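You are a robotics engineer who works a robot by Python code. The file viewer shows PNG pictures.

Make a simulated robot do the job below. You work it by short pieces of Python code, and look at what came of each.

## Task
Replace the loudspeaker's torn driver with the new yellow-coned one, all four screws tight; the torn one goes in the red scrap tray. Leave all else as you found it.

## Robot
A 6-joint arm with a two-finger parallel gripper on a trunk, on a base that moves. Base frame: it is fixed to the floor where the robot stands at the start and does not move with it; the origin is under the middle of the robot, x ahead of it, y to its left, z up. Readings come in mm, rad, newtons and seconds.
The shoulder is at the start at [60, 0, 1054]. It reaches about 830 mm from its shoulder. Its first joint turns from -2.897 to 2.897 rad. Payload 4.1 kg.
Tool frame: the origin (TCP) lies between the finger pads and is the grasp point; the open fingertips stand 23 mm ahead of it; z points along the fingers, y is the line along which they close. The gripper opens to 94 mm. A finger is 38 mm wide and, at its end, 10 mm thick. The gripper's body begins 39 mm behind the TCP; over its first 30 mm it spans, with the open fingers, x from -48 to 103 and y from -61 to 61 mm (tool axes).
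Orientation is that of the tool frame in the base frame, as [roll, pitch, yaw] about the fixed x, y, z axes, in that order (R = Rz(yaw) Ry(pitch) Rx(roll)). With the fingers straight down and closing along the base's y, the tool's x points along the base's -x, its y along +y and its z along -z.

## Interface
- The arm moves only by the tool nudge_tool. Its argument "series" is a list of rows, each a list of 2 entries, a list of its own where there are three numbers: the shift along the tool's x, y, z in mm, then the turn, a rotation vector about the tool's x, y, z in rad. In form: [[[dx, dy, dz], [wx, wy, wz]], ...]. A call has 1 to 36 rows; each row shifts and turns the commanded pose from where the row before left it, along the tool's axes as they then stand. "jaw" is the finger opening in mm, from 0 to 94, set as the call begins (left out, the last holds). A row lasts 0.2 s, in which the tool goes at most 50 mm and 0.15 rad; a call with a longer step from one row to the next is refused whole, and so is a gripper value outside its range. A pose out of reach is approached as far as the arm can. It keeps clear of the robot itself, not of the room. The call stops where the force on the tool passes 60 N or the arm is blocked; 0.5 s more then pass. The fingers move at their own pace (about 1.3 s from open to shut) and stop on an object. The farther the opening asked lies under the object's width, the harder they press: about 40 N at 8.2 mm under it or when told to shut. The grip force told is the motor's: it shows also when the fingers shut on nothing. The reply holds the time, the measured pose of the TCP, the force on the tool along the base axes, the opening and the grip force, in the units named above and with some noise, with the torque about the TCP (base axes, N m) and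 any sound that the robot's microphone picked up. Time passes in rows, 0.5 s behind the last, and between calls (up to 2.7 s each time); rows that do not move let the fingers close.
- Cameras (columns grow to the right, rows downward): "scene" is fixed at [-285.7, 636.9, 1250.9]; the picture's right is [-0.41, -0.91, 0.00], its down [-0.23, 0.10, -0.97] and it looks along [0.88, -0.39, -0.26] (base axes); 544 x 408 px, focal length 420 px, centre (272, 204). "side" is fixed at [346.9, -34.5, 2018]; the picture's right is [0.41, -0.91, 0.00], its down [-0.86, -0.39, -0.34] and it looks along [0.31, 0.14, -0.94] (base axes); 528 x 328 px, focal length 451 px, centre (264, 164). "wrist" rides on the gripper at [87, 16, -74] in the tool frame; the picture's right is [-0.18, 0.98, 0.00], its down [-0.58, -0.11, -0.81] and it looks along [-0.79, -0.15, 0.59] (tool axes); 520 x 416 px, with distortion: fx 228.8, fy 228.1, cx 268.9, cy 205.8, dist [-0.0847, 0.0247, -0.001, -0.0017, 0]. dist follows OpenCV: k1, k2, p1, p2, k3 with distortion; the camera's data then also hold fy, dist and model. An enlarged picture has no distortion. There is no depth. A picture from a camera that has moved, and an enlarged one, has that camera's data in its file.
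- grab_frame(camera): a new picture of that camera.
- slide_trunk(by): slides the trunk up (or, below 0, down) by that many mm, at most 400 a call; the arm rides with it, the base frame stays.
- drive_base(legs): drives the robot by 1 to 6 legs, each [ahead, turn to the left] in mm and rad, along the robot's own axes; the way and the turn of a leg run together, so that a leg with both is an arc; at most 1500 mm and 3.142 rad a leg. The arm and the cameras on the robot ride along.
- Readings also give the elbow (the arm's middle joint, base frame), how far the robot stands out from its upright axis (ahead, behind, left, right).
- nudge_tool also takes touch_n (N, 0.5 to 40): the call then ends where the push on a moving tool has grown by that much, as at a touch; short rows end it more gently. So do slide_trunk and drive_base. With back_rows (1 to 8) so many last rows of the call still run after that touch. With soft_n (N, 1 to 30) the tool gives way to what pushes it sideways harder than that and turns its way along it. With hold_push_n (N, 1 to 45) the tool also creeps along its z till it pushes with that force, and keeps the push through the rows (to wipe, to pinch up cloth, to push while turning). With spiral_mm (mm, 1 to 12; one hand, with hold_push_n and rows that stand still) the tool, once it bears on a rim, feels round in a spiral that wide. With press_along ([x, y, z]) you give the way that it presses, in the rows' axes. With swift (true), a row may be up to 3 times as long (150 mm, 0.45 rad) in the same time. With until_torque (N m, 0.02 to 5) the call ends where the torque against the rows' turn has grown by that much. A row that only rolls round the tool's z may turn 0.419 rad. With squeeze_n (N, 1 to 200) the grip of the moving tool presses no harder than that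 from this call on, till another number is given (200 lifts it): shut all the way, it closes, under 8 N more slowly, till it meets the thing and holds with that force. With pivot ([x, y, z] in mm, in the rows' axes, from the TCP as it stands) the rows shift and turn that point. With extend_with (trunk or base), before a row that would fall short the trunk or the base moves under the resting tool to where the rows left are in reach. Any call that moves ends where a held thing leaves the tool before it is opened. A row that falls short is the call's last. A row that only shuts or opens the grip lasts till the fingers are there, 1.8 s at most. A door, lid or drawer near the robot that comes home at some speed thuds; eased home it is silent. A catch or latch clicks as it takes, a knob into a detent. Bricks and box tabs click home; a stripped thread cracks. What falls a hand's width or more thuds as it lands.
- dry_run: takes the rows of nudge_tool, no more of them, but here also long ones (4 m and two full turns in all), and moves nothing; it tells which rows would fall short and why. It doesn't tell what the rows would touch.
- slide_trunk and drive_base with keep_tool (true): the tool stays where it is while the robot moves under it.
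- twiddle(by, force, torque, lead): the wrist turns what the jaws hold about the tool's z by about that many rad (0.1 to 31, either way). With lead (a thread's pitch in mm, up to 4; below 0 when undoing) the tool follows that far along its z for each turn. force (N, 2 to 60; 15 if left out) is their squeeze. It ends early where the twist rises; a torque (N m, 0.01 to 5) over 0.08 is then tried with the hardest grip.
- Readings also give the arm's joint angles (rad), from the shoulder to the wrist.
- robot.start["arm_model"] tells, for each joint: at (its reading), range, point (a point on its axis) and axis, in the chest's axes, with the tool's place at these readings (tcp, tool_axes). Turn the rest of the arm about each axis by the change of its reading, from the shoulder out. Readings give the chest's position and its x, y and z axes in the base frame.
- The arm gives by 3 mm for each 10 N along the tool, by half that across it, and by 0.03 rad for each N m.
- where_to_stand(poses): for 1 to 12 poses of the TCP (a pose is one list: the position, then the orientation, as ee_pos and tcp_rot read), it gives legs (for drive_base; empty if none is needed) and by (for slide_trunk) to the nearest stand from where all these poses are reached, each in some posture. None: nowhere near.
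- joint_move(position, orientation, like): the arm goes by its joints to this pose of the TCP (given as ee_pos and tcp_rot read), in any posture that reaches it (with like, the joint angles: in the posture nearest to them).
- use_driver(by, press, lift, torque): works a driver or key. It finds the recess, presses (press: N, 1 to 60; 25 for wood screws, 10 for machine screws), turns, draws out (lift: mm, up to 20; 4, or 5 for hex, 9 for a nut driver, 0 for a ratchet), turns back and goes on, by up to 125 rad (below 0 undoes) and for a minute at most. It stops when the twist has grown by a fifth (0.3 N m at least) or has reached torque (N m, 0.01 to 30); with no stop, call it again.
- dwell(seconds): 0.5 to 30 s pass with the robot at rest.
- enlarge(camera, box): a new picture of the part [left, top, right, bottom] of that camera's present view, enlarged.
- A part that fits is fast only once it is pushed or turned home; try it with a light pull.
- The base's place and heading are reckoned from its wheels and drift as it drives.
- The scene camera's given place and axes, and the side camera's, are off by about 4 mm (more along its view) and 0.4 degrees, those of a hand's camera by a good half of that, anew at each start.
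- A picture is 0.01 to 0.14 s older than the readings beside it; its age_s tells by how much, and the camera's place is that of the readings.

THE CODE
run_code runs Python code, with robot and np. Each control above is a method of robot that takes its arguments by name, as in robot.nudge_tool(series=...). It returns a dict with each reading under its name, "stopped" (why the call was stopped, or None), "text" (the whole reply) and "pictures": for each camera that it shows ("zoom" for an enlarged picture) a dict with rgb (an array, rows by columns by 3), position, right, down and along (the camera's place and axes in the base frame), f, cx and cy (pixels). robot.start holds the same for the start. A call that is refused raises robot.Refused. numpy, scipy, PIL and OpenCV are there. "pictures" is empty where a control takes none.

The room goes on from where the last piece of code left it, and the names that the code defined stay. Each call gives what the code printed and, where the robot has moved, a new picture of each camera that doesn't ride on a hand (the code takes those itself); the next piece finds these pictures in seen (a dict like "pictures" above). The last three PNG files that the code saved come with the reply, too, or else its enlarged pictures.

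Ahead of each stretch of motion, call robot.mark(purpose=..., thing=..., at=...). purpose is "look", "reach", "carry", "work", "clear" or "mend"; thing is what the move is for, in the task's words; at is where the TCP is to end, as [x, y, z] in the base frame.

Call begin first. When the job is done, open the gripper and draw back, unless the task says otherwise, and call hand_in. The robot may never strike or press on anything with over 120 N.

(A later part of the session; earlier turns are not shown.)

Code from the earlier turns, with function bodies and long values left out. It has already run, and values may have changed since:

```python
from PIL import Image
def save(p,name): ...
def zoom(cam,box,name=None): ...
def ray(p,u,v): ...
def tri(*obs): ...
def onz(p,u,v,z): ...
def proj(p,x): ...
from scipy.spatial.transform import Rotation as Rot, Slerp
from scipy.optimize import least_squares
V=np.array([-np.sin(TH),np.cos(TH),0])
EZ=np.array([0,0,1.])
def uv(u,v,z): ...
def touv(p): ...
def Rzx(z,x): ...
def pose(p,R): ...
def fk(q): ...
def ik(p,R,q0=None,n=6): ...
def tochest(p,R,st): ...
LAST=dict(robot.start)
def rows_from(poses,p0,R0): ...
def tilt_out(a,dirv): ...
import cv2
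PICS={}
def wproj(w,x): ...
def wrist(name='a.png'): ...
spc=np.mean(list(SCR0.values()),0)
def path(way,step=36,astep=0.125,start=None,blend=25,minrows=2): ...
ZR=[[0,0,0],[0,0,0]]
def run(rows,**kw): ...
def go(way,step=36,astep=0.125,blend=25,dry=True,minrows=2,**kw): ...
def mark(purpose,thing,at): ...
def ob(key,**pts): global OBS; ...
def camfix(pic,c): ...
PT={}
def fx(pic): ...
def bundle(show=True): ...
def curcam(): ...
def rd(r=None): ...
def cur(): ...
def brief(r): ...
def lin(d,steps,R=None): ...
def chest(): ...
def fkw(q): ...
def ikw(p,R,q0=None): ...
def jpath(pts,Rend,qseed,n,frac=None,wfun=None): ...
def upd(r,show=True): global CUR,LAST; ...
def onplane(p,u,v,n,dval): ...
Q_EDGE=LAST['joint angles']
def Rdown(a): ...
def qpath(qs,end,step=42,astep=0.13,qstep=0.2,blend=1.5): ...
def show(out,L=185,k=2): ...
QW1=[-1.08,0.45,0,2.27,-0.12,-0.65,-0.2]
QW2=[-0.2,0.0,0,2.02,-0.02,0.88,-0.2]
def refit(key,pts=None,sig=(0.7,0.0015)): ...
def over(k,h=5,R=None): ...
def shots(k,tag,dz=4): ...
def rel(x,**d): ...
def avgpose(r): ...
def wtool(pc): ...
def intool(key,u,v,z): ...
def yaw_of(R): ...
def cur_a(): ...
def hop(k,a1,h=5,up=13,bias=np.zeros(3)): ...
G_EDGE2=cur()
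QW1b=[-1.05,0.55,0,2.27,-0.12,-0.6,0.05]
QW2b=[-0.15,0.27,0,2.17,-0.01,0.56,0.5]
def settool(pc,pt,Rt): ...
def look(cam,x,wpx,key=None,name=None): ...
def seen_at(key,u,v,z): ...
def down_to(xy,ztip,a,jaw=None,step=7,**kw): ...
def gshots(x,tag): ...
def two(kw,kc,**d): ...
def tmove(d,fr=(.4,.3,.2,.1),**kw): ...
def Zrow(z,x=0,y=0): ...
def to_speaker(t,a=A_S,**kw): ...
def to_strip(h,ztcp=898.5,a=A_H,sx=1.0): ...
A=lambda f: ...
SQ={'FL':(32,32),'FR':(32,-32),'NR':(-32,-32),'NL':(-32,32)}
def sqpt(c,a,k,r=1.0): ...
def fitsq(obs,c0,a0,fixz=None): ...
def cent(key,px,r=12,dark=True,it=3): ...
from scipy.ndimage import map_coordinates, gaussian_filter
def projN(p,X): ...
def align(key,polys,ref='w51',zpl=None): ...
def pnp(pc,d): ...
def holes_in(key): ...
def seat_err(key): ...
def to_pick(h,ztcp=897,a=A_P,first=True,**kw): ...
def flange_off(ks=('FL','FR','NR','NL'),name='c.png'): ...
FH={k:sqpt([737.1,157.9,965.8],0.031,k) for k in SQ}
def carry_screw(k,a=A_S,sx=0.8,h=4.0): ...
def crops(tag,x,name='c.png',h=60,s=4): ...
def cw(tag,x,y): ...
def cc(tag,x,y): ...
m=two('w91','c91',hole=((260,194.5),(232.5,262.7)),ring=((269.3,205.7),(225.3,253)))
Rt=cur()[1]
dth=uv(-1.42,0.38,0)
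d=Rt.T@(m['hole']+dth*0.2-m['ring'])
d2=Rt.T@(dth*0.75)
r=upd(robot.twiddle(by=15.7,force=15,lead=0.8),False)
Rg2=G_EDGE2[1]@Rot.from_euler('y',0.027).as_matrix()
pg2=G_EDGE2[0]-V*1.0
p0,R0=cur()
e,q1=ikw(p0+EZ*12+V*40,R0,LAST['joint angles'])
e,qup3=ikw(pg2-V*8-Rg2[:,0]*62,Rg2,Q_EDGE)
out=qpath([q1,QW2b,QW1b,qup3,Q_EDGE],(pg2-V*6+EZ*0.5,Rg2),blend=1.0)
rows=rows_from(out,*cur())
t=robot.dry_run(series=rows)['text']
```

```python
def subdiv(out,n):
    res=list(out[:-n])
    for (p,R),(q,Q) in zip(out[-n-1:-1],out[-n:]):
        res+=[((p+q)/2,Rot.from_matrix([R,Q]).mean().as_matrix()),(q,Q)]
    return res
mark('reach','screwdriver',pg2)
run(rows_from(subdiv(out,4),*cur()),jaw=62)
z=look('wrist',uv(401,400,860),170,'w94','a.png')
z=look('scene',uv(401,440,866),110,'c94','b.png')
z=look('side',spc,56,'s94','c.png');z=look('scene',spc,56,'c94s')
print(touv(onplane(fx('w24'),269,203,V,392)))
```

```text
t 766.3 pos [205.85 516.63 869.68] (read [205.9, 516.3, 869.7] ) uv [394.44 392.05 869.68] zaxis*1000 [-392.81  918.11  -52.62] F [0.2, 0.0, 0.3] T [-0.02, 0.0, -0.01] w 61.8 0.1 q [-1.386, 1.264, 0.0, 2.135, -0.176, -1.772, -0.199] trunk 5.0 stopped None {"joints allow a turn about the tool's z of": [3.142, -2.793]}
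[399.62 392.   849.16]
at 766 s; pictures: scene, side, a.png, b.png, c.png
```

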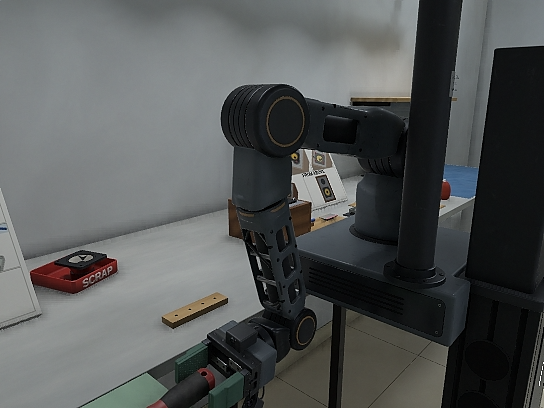

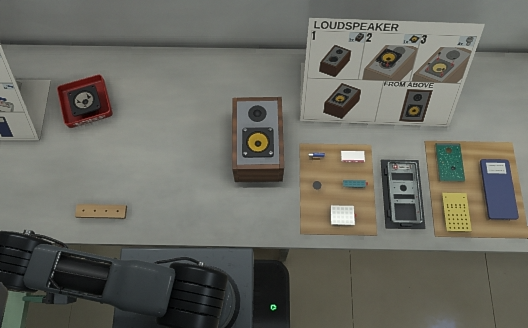

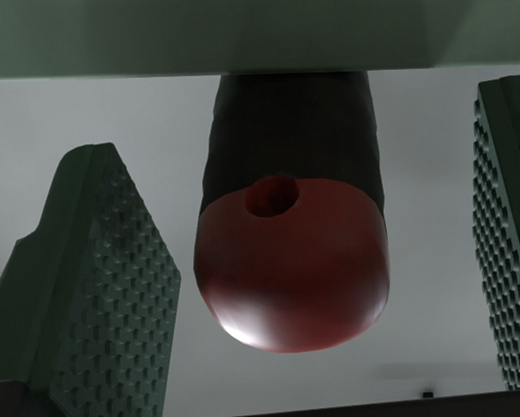

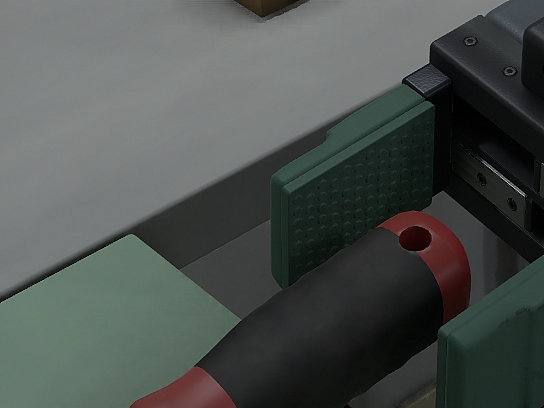

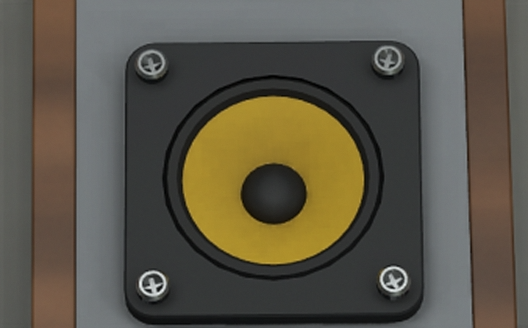

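```python
go([(uv(396.7,399.3,867.0),Rg2)],step=4,astep=0.07,jaw=46)
z=look('wrist',uv(401,400,860),170,'w95','a.png')
z=look('scene',uv(401,440,866),110,'c95','b.png')
```

```text
t 767.7 pos [205.96 523.71 866.97] (read [206.2, 523.1, 866.8] ) uv [397.36 398.49 866.97] zaxis*1000 [-393.08  917.63  -58.75] F [-0.2, -0.7, -0.2] T [-0.01, -0.01, 0.0] w 45.8 0.1 q [-1.379, 1.267, 0.0, 2.112, -0.182, -1.745, -0.19] trunk 5.0 stopped None {"joints allow a turn about the tool's z of": [3.142, -2.793]}
at 768 s; pictures: scene, side, a.png, b.png
```

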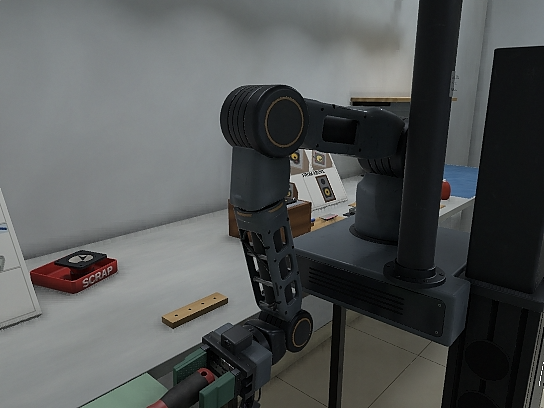

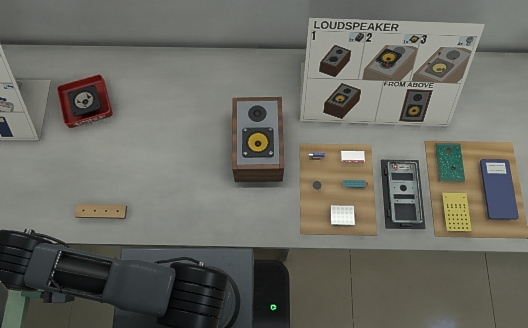

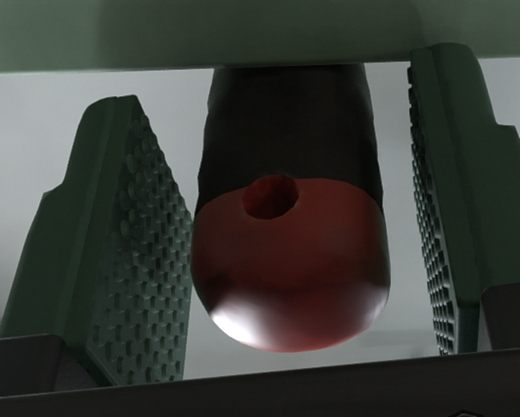

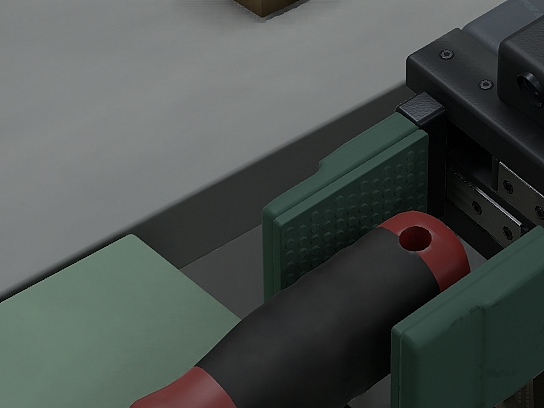

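```python
run([ZR],jaw=0,squeeze_n=200)
G_EDGE3=cur();Q_EDGE3=LAST['joint angles']
PT0={k:PT[k].copy() for k in SQ}
for k in SQ: PT[k]=PT0[k]+[0.1,0.3,1.3]
if 29<LAST['gripper_width']<33 and LAST['finger_force']>35:
    p0,R0=cur();e,qup4=ikw(p0+EZ*55,R0,Q_EDGE)
    TIP=np.array([0,0,188.5]);tgt=PT['NL']+EZ*(188.5+14)
    e,qh=ikw(tgt+EZ*14+V*12,Rdown(0),[0.23,0.04,0,2,0,1.1,-0.22])
    out=qpath([qup4,QW1,QW2,qh,[0.23,0.04,0,2,0,1.1,-0.22]],(tgt,Rdown(0)),blend=1.0)
    show(out[-6:],L=188.5,k=1);rows=rows_from(out,*cur());t=robot.dry_run(series=rows)['text'];print(len(rows),t)
    if 'every row' in t:
        mark('carry','screwdriver to the near-left screw',tgt-EZ*9)
        run(rows)
        shots('NL','96',dz=7)
```

```text
t 768.7 pos [205.64 524.04 866.93] (read [206.0, 523.3, 866.6] ) uv [397.2  398.93 866.93] zaxis*1000 [-392.73  917.82  -58.05] F [0.6, 1.1, -0.1] T [0.04, 0.04, -0.02] w 30.8 39.2 q [-1.381, 1.267, 0.0, 2.11, -0.18, -1.745, -0.19] trunk 5.0 stopped None {'mean force': [0.2, -0.09, -0.07], "joints allow a turn about the tool's z of": [3.142, -2.793]}
tcp [ 737.52   11.64 1180.98] tip [774.49  14.09 996.16] cam [ 624.17   -7.52 1239.65] wrist [ 702.81    9.34 1354.53]
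tcp [ 731.14  -28.55 1182.64] tip [756.11 -29.57 995.8 ] cam [ 620.41  -35.3  1248.59] wrist [ 707.7   -27.6  1358.08]
tcp [ 720.96  -67.3  1184.25] tip [733.7  -69.21 996.19] cam [ 614.59  -62.38 1257.18] wrist [ 708.99  -65.5  1360.84]
tcp [ 711.47  -95.93 1183.03] tip [715.59 -96.9  994.58] cam [ 609.21  -83.39 1260.76] wrist [ 707.61  -95.01 1359.99]
tcp [ 706.07 -112.39 1179.09] tip [ 706.07 -112.39  990.59] cam [ 606.07  -96.39 1259.09] wrist [ 706.07 -112.39 1356.09]
tcp [ 705.95 -117.81 1172.77] tip [ 705.95 -117.81  984.27] cam [ 605.95 -101.81 1252.77] wrist [ 705.95 -117.81 1349.77]
tcp [ 705.95 -117.81 1172.77] tip [ 705.95 -117.81  984.27] cam [ 605.95 -101.81 1252.77] wrist [ 705.95 -117.81 1349.77]
25 every row is in reach
t 774.1 pos [ 693.69  170.18 1173.37] (read [693.1, 170.9, 1173.8] ) uv [ 704.12 -119.93 1173.37] zaxis*1000 [  -1.76    4.82 -999.99] F [0.9, 0.1, -1.1] T [-0.02, -0.03, 0.01] w 30.8 40.5 q [0.236, 0.031, 0.0, 1.995, 0.005, 1.117, -0.225] trunk 5.0 stopped None {"joints allow a turn about the tool's z of": [3.142, -2.793]}
wrist screw [256.67 212.15] tip [246.56 241.87] px/mm 7.69
scene screw [242.73 251.84] tip [255.52 171.79] px/mm 5.68
side screw [248.28 179.54] tip [251.28 158.3 ] px/mm 5.92
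at 774 s; pictures: scene, side, a.png, b.png, c.png
```

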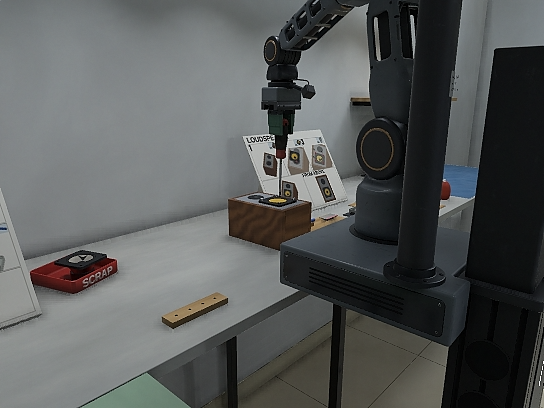

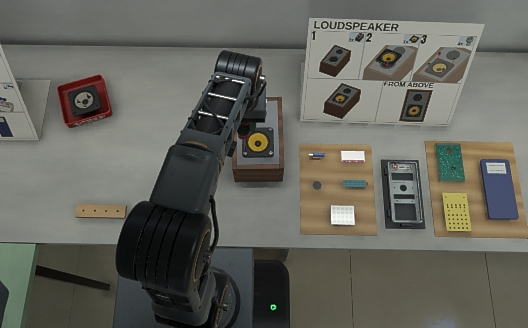

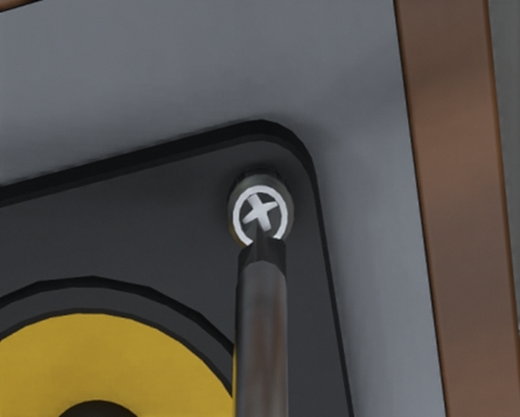

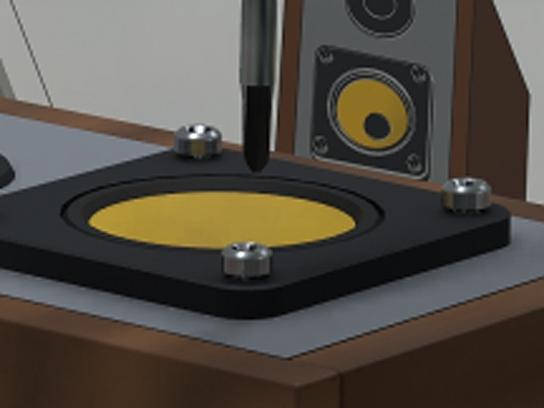

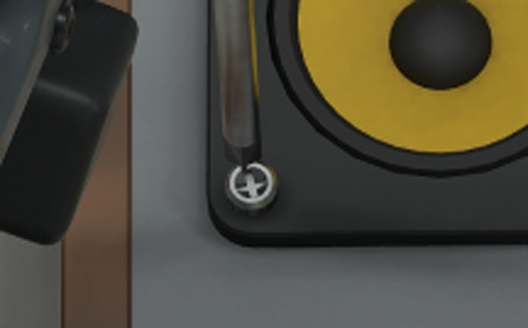

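```python
off=rel(PT['NL'],wr96=(0,10),sc96=(9,-74),si96=(-7,-15))
for k in SQ: PT[k]=PT0[k]+[-0.1,-0.1,1.3]
pt,Rt=cur();print(Rt.T@(PT['NL']+off-pt),intool('wr96',260,225,188.5))
TIP=Rt.T@(PT['NL']+off-pt)
go([over('NL',5.5)],step=5)
shots('NL','97')
```

```text
offset uv [-3.09  0.61 14.01] res [ 1.51  2.69  2.72  0.58 -0.52  2.34]
[  1.66   1.47 189.1 ] [  1.51   2.   188.5 ]
t 775.2 pos [ 695.55  172.07 1163.81] (read [695.7, 172.1, 1163.7] ) uv [ 706.58 -118.93 1163.81] zaxis*1000 [   1.35   -4.56 -999.99] F [0.0, 0.2, -0.6] T [-0.03, -0.05, 0.01] w 30.8 40.1 q [0.227, 0.049, 0.0, 2.004, -0.005, 1.089, -0.218] trunk 5.0 stopped None {"joints allow a turn about the tool's z of": [3.142, -2.793]}
wrist screw [258.65 216.12] tip [255.55 222.66] px/mm 7.89
scene screw [230.18 236.78] tip [234.9  212.87] px/mm 5.67
side screw [249.91 166.75] tip [250.28 161.85] px/mm 5.91
at 775 s; pictures: scene, side, a.png, b.png, c.png
```

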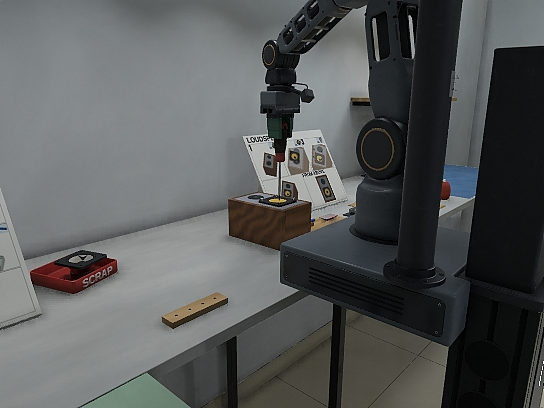

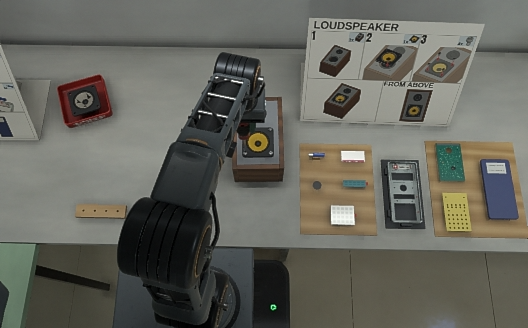

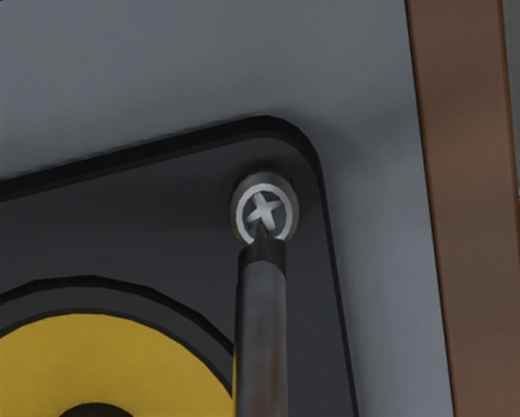

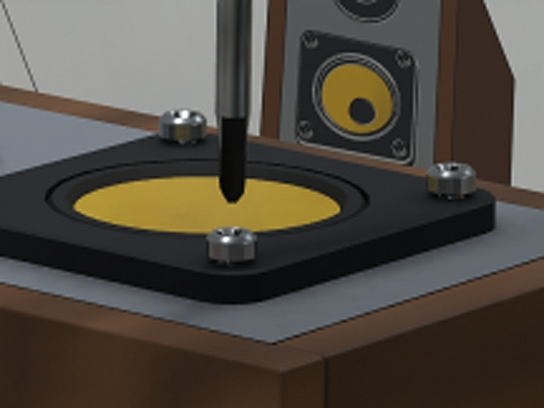

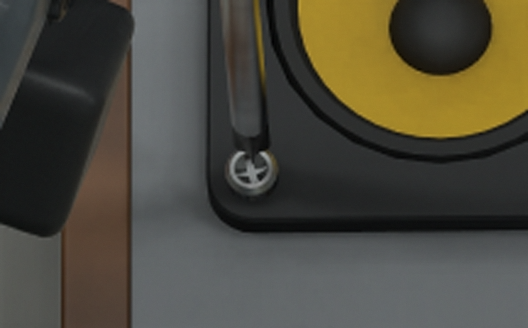

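```python
mark('work','tighten near-left screw',cur()[0]-EZ*9)
r=upd(robot.use_driver(by=20,press=12,lift=4));
shots('NL','98')
```

```text
t: 824.5
ee_pos: [693.5, 174.9, 1154.7]
tcp_rot: [-3.13, 0.013, 1.371]
force: [0.2, -0.4, -0.3]
ft_torque: [0.0, -0.02, 0.0]
gripper_width: 30.8
finger_force: 39.9
joint angles: [0.218, 0.065, 0.0, 2.016, -0.009, 1.075, 1.974]
elbow: [391.6, 115.9, 1467.5]
trunk travel left (down, up): [-585.0, 5.0]
robot x, y, heading: [281.0, 78.0, 0.412]
stands out: [509.0, 256.0, 301.0, 268.0]
chest position: [280.3, 79.3, 1154.6]
chest axes: [[0.9141, 0.4054, 0.0001], [-0.4054, 0.9141, -0.0001], [-0.0001, 0.0, 1.0]]
turned: 10.524
stopped: the twist has grown
wrist screw [261.36 225.66] tip [247.47 205.45] px/mm 8.11
scene screw [230.18 236.78] tip [227.8  266.34] px/mm 5.67
side screw [249.91 166.75] tip [241.66 181.83] px/mm 5.91
at 825 s; pictures: scene, side, a.png, b.png, c.png
```

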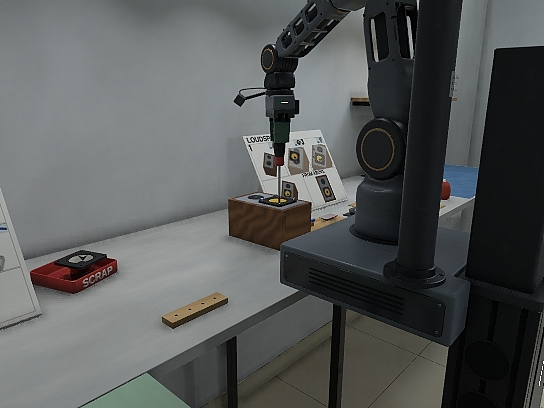

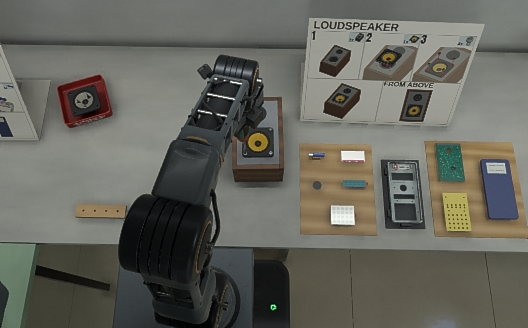

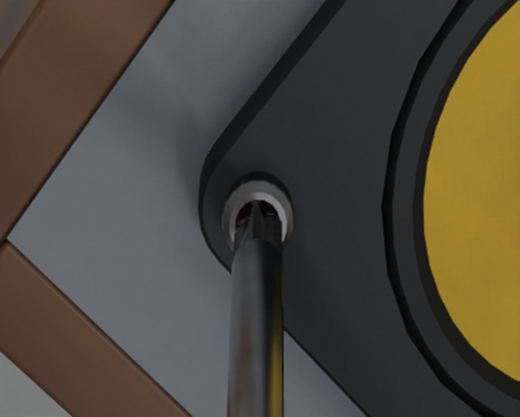

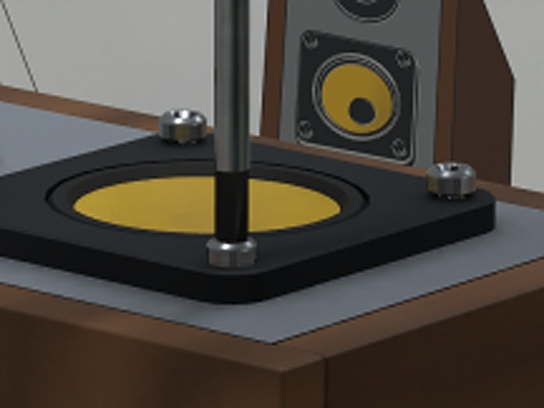

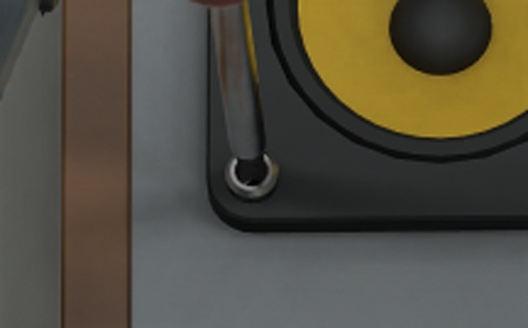

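```python
def snug(tq=0.5,push=20,n=20,da=0.025):
    a0=cur_a();pt,Rt=cur()
    r=run([ZR]*3+[[[0,0,0],[0,0,da]]]*n,hold_push_n=push,until_torque=tq,pivot=[float(x) for x in TIP])
    print('rolled',round(a0-cur_a(),3));return r
t_=intool('wr98',255,200,188.5);print(t_)
TIP=np.array([t_[0],t_[1]-0.4,188.8])
r=snug();print(r['text'])
shots('NL','99')
```

```text
[  2.27   2.53 188.5 ]
t 830.9 pos [ 694.45  174.28 1154.53] (read [694.5, 174.4, 1154.4] ) uv [ 706.45 -116.47 1154.53] zaxis*1000 [ -14.75   -5.07 -999.88] F [-1.3, 0.2, -0.2] T [-0.01, 0.11, 0.02] w 30.8 40.2 q [0.22, 0.068, 0.0, 2.011, -0.003, 1.079, 2.375] trunk 5.0 stopped stopped in row 22: the torque grew by the amount asked; the commanded pose is now the measured one {"joints allow a turn about the tool's z of": [0.524, -5.236], 'stopped in row 22': 'the torque grew by the amount asked; the commanded pose is now the measured one'}
rolled 0.406
t: 830.9
ee_pos: [694.5, 174.4, 1154.4]
tcp_rot: [-3.133, 0.012, 0.965]
force: [-1.3, 0.2, -0.2]
ft_torque: [-0.01, 0.11, 0.02]
gripper_width: 30.8
finger_force: 40.2
joint angles: [0.22, 0.068, 0.0, 2.011, -0.003, 1.079, 2.375]
elbow: [391.0, 116.1, 1462.6]
joints allow a turn about the tool's z of: [0.524, -5.236]
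trunk travel left (down, up): [-585.0, 5.0]
robot x, y, heading: [281.0, 78.0, 0.412]
stands out: [530.0, 256.0, 302.0, 268.0]
chest position: [280.1, 79.3, 1154.5]
chest axes: [[0.9142, 0.4053, 0.0003], [-0.4053, 0.9142, -0.0001], [-0.0003, 0.0, 1.0]]
stopped in row 22: the torque grew by the amount asked; the commanded pose is now the measured one
wrist screw [266.31 218.08] tip [259.89 191.04] px/mm 8.12
scene screw [230.18 236.78] tip [221.19 262.21] px/mm 5.67
side screw [249.91 166.75] tip [243.89 171.  ] px/mm 5.91
at 831 s; pictures: scene, side, a.png, b.png, c.png
```

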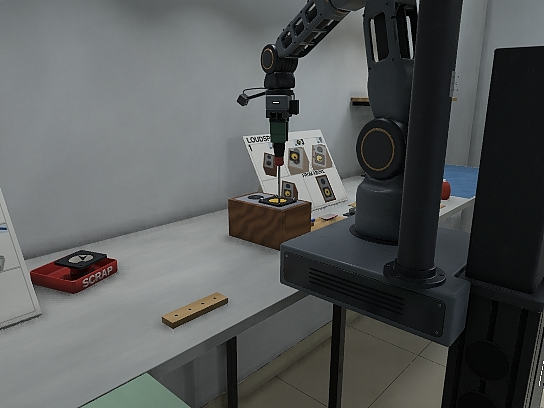

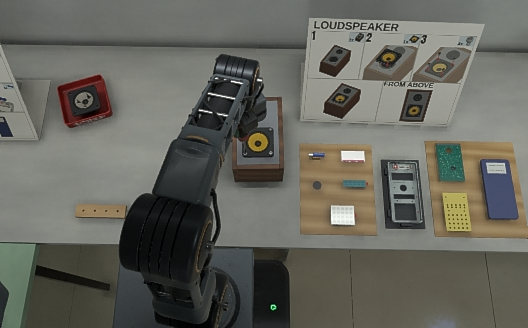

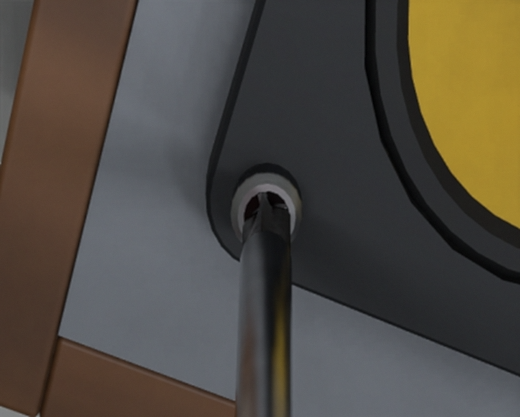

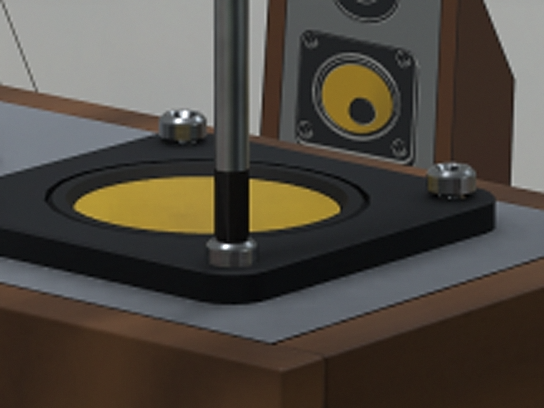

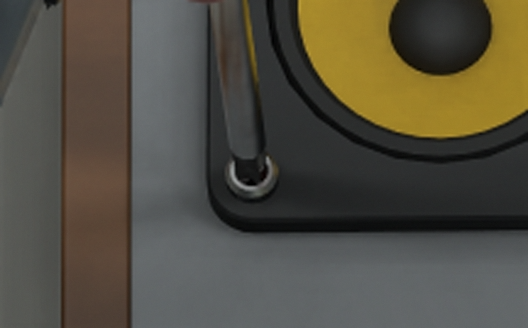

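```python
def big(k,c,h=45,s=6):
    im=PICS[k]['rgb'][c[1]-h:c[1]+h,c[0]-h:c[0]+h].astype(float)/255
    return cv2.resize((np.clip((im*1.5)**0.6,0,1)*255).astype(np.uint8),None,fx=s,fy=s,interpolation=cv2.INTER_CUBIC)
Image.fromarray(np.vstack([np.hstack([big('wr98',(258,215)),big('wr99',(266,208))]),np.hstack([big('sc98',(231,240)),big('sc99',(231,240))])])).save('a.png')
pt,Rt=cur();look('wrist',pt+Rt[:,2]*15,200,'w99h','b.png');print(intool('wr99',262,192,188.5))
```

```text
[  2.21   2.39 188.5 ]
at 831 s; pictures: a.png, b.png
```

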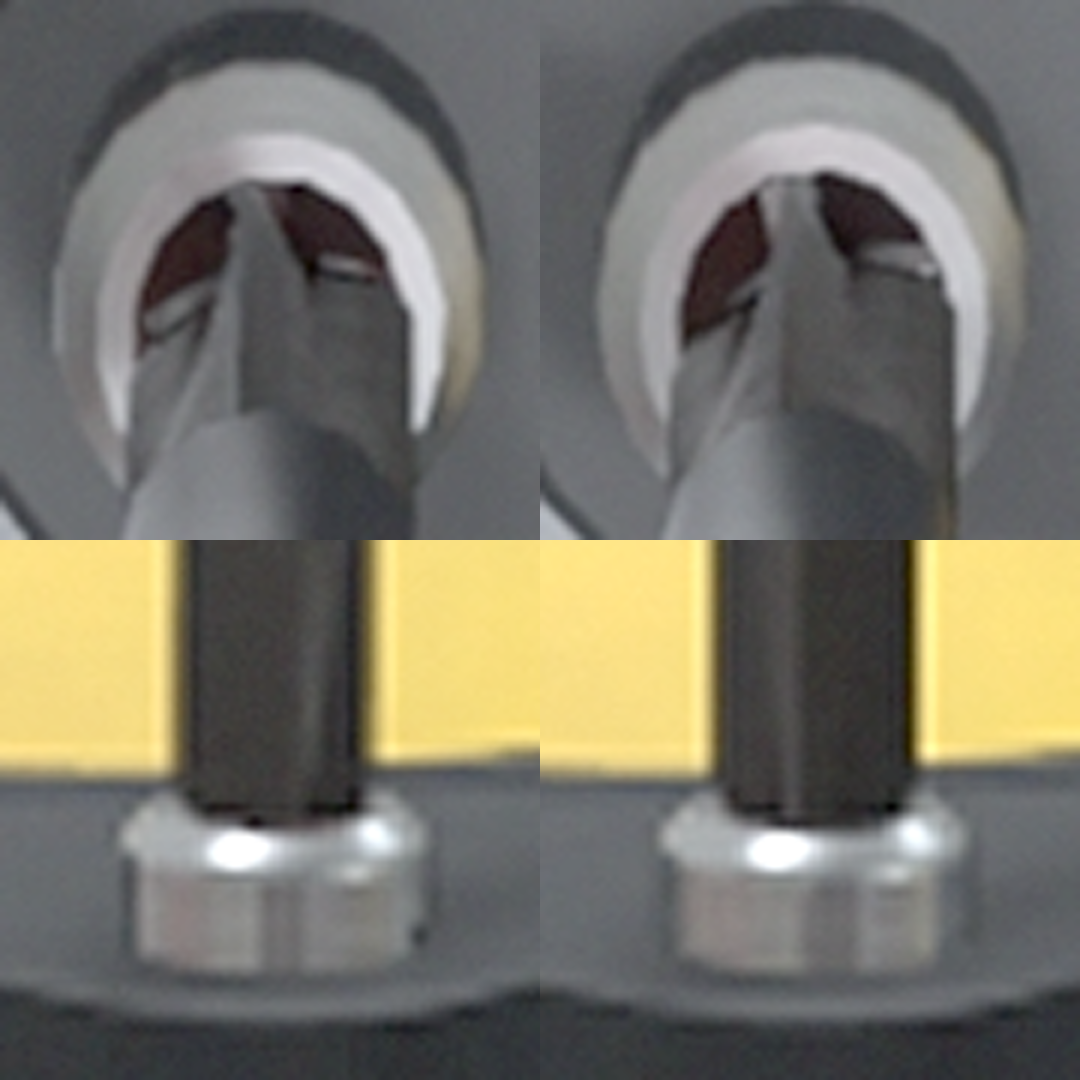

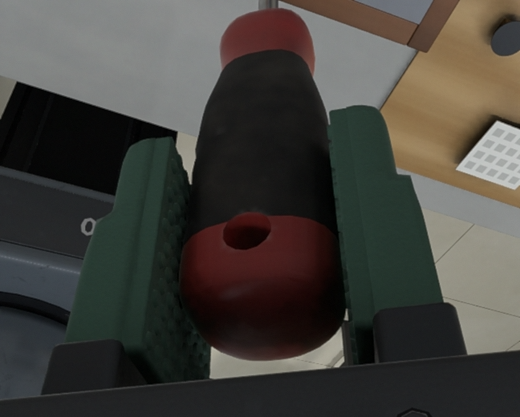

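```python
r=snug(0.62,n=14,da=0.025)
shots('NL','100')
```

```text
t 835.8 pos [ 694.57  177.18 1154.56] (read [694.3, 177.7, 1154.4] ) uv [ 707.72 -113.86 1154.56] zaxis*1000 [ -14.59  -12.18 -999.82] F [0.0, -0.3, -0.4] T [-0.07, 0.15, 0.02] w 30.8 39.9 q [0.209, 0.072, 0.0, 2.007, -0.01, 1.08, 2.7] trunk 5.0 stopped stopped in row 17: the torque grew by the amount asked; the commanded pose is now the measured one {"joints allow a turn about the tool's z of": [0.175, -5.585], 'stopped in row 17': 'the torque grew by the amount asked; the commanded pose is now the measured one'}
rolled 0.31
wrist screw [273.17 219.36] tip [259.89 191.04] px/mm 8.11
scene screw [230.18 236.78] tip [217.63 262.05] px/mm 5.67
side screw [249.91 166.75] tip [241.22 168.54] px/mm 5.91
at 836 s; pictures: scene, side, a.png, b.png, c.png
```

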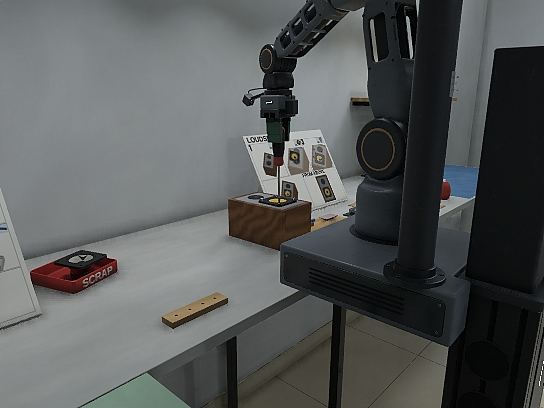

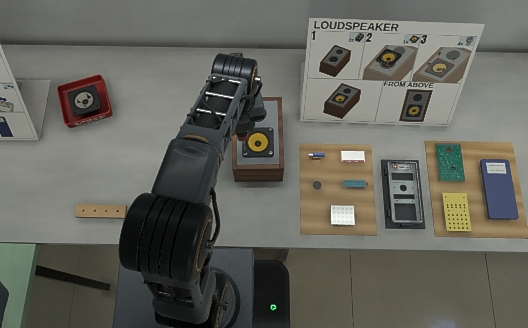

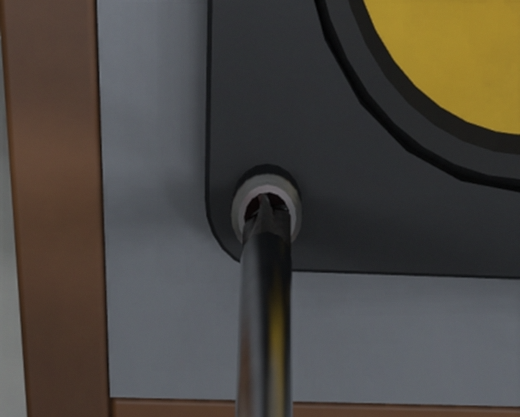

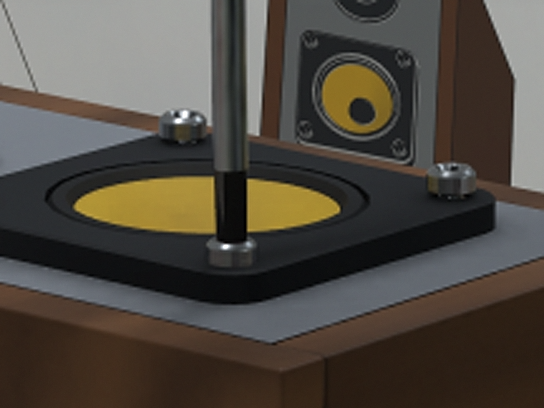

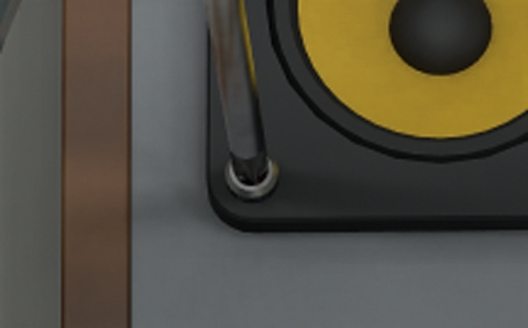

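```python
def shift(k0,k1,box,d0=(0,0),ch=None):
    l,t,r_,b=box;g=lambda k:gaussian_filter(PICS[k]['rgb'].astype(float).mean(2) if ch is None else PICS[k]['rgb'][...,ch].astype(float),0.8)
    I,J=g(k0),g(k1);Y,X=np.mgrid[t:b,l:r_]
    f=lambda x:(x[2]*map_coordinates(J,[Y+x[1],X+x[0]],order=3)+x[3]-I[Y,X]).ravel()
    return least_squares(f,[d0[0],d0[1],1,0],loss='soft_l1',f_scale=8,diff_step=None).x[:2]
print([(k,PICS[k]['cx'],PICS[k]['cy'],PICS[k]['f']) for k in ('sc11','sc12','sc13','sc97','sc98','sc100')])
for k,d0 in (('sc11',(0,0)),('sc13',(0,-8)),('sc97',(2,-7)),('sc98',(2,0)),('sc99',(2,0)),('sc100',(2,0))):
    print(k,'highlight',shift('sc12',k,(214,247,238,258),d0),'cab corner',shift('sc12',k,(200,325,360,380),(1,0)),'cab edge',shift('sc12',k,(20,295,160,335),(1,0)))
```

```text
[('sc11', 120.9, 256.9, 6347.1), ('sc12', 120.9, 256.9, 6347.1), ('sc13', 120.9, 256.9, 6347.1), ('sc97', 120.9, 256.9, 6347.1), ('sc98', 120.9, 256.9, 6347.1), ('sc100', 120.9, 256.9, 6347.1)]
sc11 highlight [0.05 0.  ] cab corner [-0.02  0.  ] cab edge [-0.15 -0.01]
sc13 highlight [ 0.13 -9.04] cab corner [0.05 0.01] cab edge [-0.06  0.04]
sc97 highlight [ 2.43 -6.84] cab corner [ 2.82 -0.16] cab edge [3.08 0.01]
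sc98 highlight [ 2.35 -0.17] cab corner [ 2.86 -0.14] cab edge [3.14 0.03]
sc99 highlight [ 2.32 -0.04] cab corner [ 2.69 -0.13] cab edge [3.16 0.02]
sc100 highlight [ 2.19 -0.04] cab corner [ 2.75 -0.14] cab edge [3.11 0.05]
at 836 s; pictures: none, as the robot has not moved
```

```python
print(intool('wr100',262,193,188.5))
TIP=np.array([2.0,1.9,189.0])
def hop2(k,a1,h=5.5,up=13):
    pt,Rt=cur();t0=pt+Rt@TIP;a0=cur_a();t1=PT[k]+EZ*h;zt=PT[k][2];way=[(pt+EZ*(zt+8-t0[2]),Rt)]
    for f,t in ((.15,np.r_[t0[:2]*.95+t1[:2]*.05,zt+up]),(.5,np.r_[(t0[:2]+t1[:2])/2,zt+up+3]),(.92,t1+EZ*(up-2-h)),(1,t1)):
        R=Rdown(a0+(a1-a0)*f);way.append((t-R@TIP,R))
    return run(lin(EZ,[2,4])+path(way,step=11,astep=0.14,blend=5,start=(pt+EZ*6,Rt)))
mark('reach','far-right screw',over('FR',5.5,Rdown(-0.1))[0])
hop2('FR',-0.1)
shots('FR','101')
```

```text
[  2.11   2.37 188.5 ]
t 841.0 pos [ 782.36  140.78 1165.01] (read [782.2, 141.6, 1164.6] ) uv [ 773.77 -182.19 1165.01] zaxis*1000 [    2.51    -1.24 -1000.  ] F [-0.2, -0.6, -2.0] T [-0.02, 0.01, -0.01] w 30.8 39.8 q [0.335, 0.295, 0.0, 1.686, -0.002, 1.159, -0.222] trunk 5.0 stopped None {"joints allow a turn about the tool's z of": [3.142, -2.793]}
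wrist screw [260.09 209.83] tip [258.47 236.69] px/mm 7.93
scene screw [229.28 237.92] tip [227.53 207.78] px/mm 5.26
side screw [252.22 168.51] tip [255.74 150.06] px/mm 5.8
at 841 s; pictures: scene, side, a.png, b.png, c.png
```

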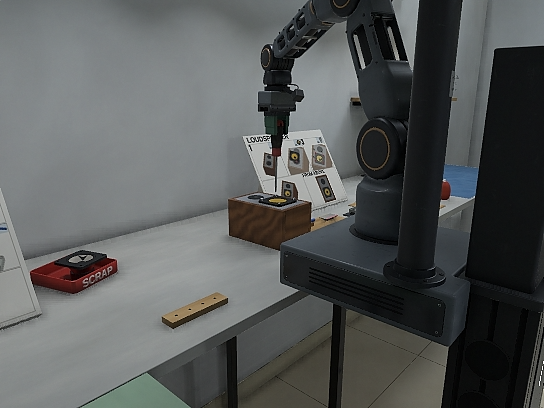

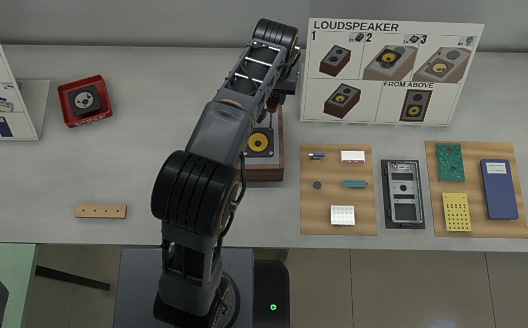

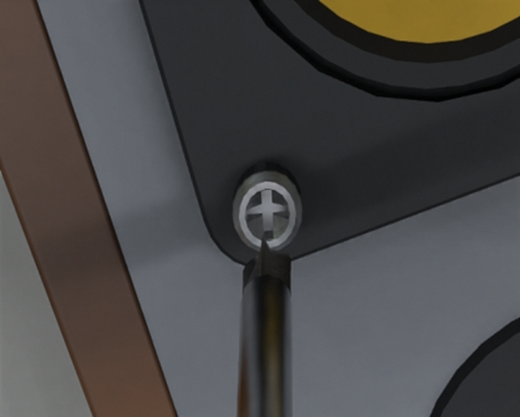

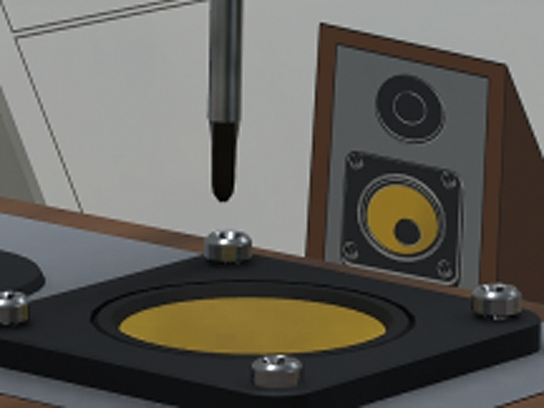

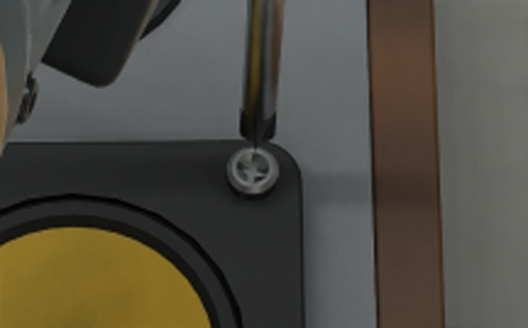

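```python
off=rel(PT['FR'],wr101=(-3,24),sc101=(-4.5,-34),si101=(3,-22))
if np.linalg.norm(off[:2])>1.6: run(lin(np.r_[-off[:2]*0.7,-0.8],[1]))
mark('work','tighten far-right screw',cur()[0]-EZ*9)
r=upd(robot.use_driver(by=20,press=15,lift=4,torque=0.62),False);brief(r)
shots('FR','102')
```

```text
offset uv [ 0.76 -0.38  6.39] res [ 2.11  2.64  3.09  0.23 -0.32  2.89]
t 899.6 pos [ 778.68  142.67 1153.97] (read [777.9, 143.5, 1153.5] ) uv [ 771.14 -178.99 1153.97] zaxis*1000 [  13.24  -15.87 -999.79] F [-0.3, -1.1, 0.3] T [0.05, 0.1, 0.01] w 30.8 40.2 q [0.323, 0.29, 0.0, 1.726, -0.019, 1.115, -0.14] trunk 5.0 stopped the twist has grown {'turned': 8.919}
wrist screw [256.24 215.42] tip [250.33 193.25] px/mm 8.15
scene screw [229.28 237.92] tip [234.   265.84] px/mm 5.26
side screw [252.22 168.51] tip [255.06 185.29] px/mm 5.8
at 900 s; pictures: scene, side, a.png, b.png, c.png
```

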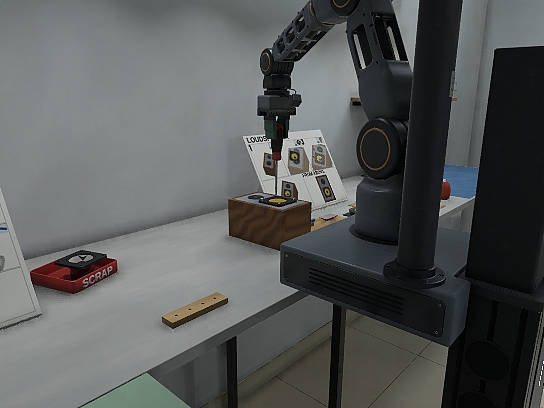

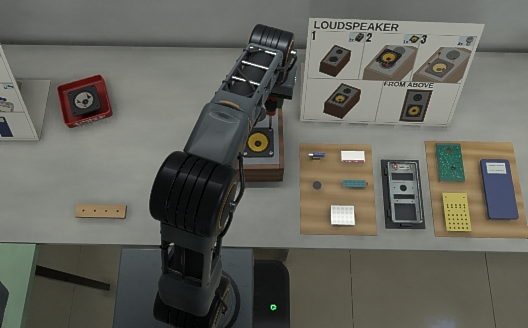

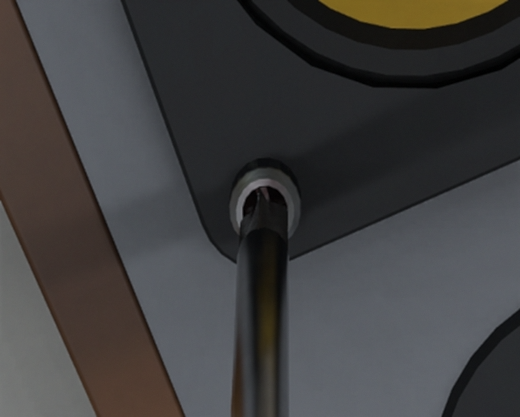

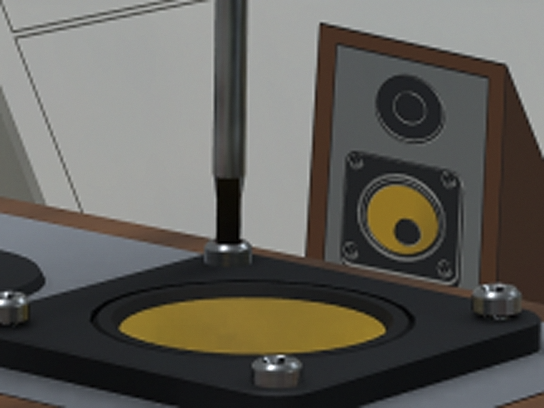

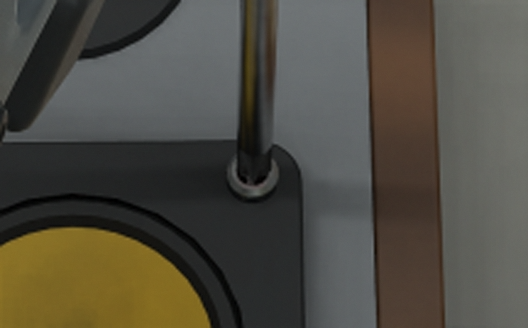

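```python
t_=intool('wr102',260,190,188.5);print(t_)
r=snug(0.62,n=28,da=0.035)
shots('FR','103')
```

```text
[  2.28   3.18 188.5 ]
t 901.8 pos [ 780.54  141.1  1154.25] (read [779.6, 141.4, 1154.2] ) uv [ 772.22 -181.17 1154.25] zaxis*1000 [  14.17   -7.39 -999.87] F [-0.6, 0.4, 0.6] T [0.05, 0.01, 0.02] w 30.8 39.6 q [0.33, 0.293, 0.0, 1.721, -0.01, 1.115, -0.038] trunk 5.0 stopped stopped in row 9: the torque grew by the amount asked; the commanded pose is now the measured one {"joints allow a turn about the tool's z of": [2.967, -2.967], 'stopped in row 9': 'the torque grew by the amount asked; the commanded pose is now the measured one'}
rolled 0.11
wrist screw [262.1  219.52] tip [258.47 219.19] px/mm 8.18
scene screw [229.28 237.92] tip [227.74 262.1 ] px/mm 5.26
side screw [252.22 168.51] tip [258.69 173.47] px/mm 5.8
at 902 s; pictures: scene, side, a.png, b.png, c.png
```

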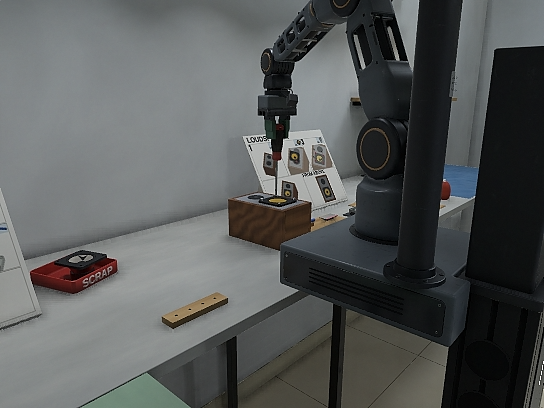

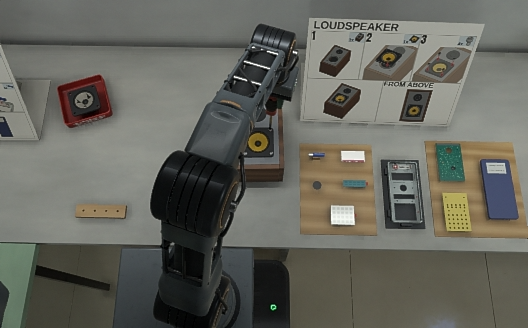

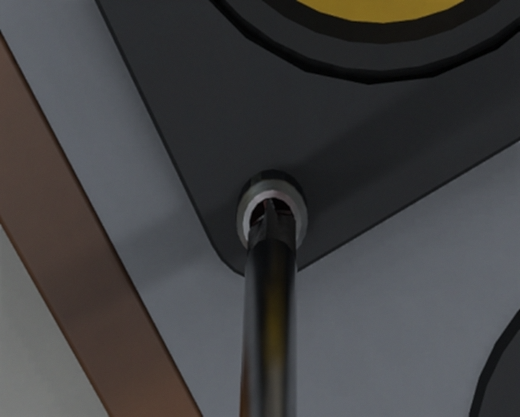

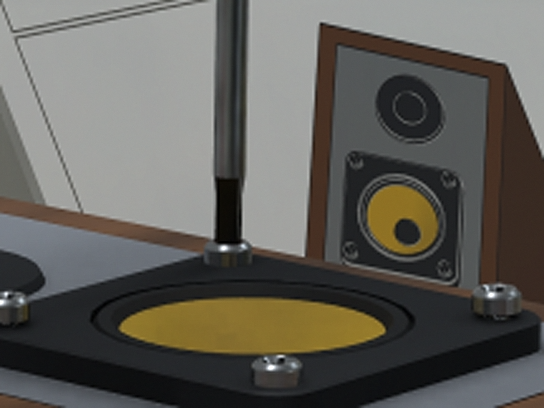

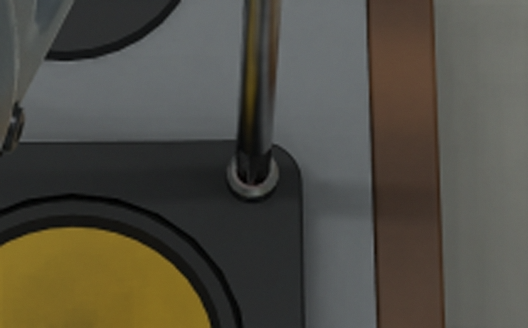

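```python
t_=intool('wr103',267,199,188.5);print(t_)
TIP=np.array([t_[0]-0.5,t_[1]-0.5,189.0])
mark('reach','far-left screw',over('FL',5.5,Rdown(-0.1))[0])
hop2('FL',-0.1)
shots('FL','104')
```

```text
[  4.11   3.36 188.5 ]
t 904.5 pos [ 756.71  199.79 1164.27] (read [755.8, 200.3, 1164.7] ) uv [ 773.72 -117.84 1164.27] zaxis*1000 [  -0.07   -6.92 -999.98] F [-0.3, -0.9, -1.5] T [0.01, -0.04, 0.01] w 30.8 40.3 q [0.19, 0.246, 0.0, 1.754, -0.007, 1.143, -0.072] trunk 5.0 stopped None {"joints allow a turn about the tool's z of": [2.967, -2.793]}
wrist screw [254.15 219.23] tip [255.38 237.5 ] px/mm 7.97
scene screw [230.22 238.22] tip [228.32 212.08] px/mm 5.48
side screw [247.78 173.28] tip [246.58 159.45] px/mm 5.8
at 904 s; pictures: scene, side, a.png, b.png, c.png
```

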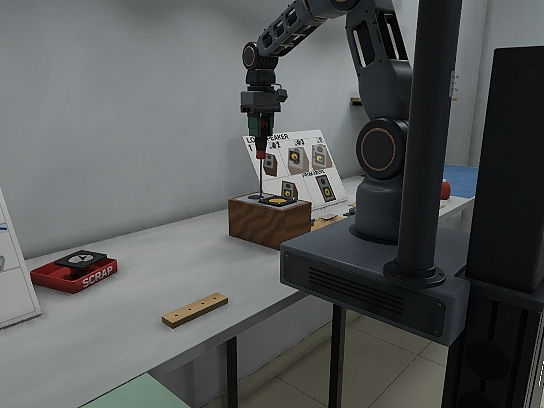

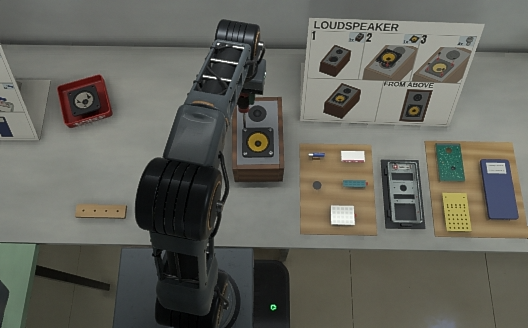

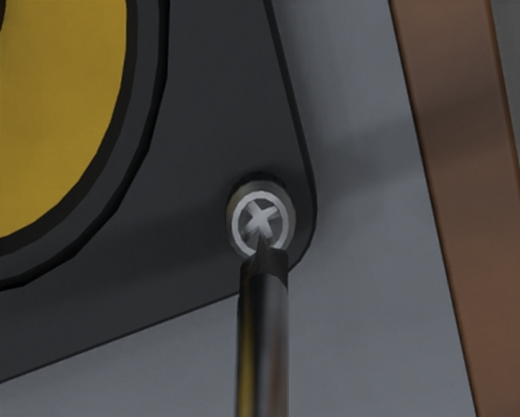

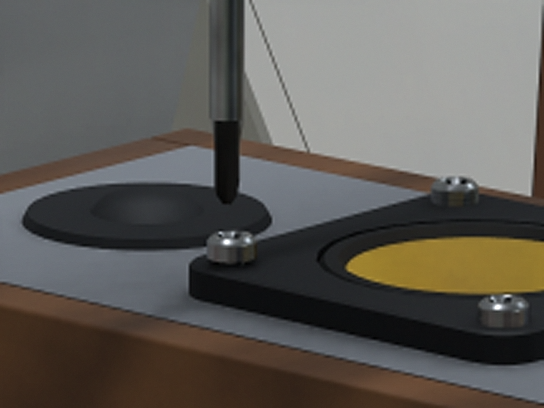

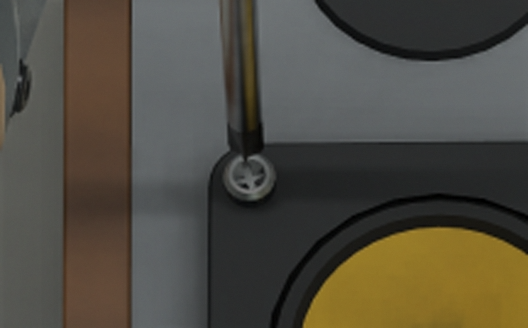

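```python
mark('work','tighten far-left screw',cur()[0]-EZ*9)
r=upd(robot.use_driver(by=20,press=15,lift=4,torque=0.62),False);brief(r)
shots('FL','105')
```

```text
t 958.3 pos [ 751.68  200.3  1154.  ] (read [751.6, 199.9, 1154.6] ) uv [ 769.31 -115.37 1154.  ] zaxis*1000 [  -3.27  -33.08 -999.45] F [0.3, -0.2, 0.1] T [-0.02, 0.01, -0.01] w 30.4 40.5 q [0.175, 0.25, 0.0, 1.782, -0.035, 1.122, 1.066] trunk 5.0 stopped the twist has grown {'turned': 11.24}
wrist screw [261.84 209.45] tip [247.32 194.54] px/mm 8.2
scene screw [230.22 238.22] tip [239.79 268.35] px/mm 5.48
side screw [247.78 173.28] tip [252.58 195.55] px/mm 5.8
at 958 s; pictures: scene, side, a.png, b.png, c.png
```

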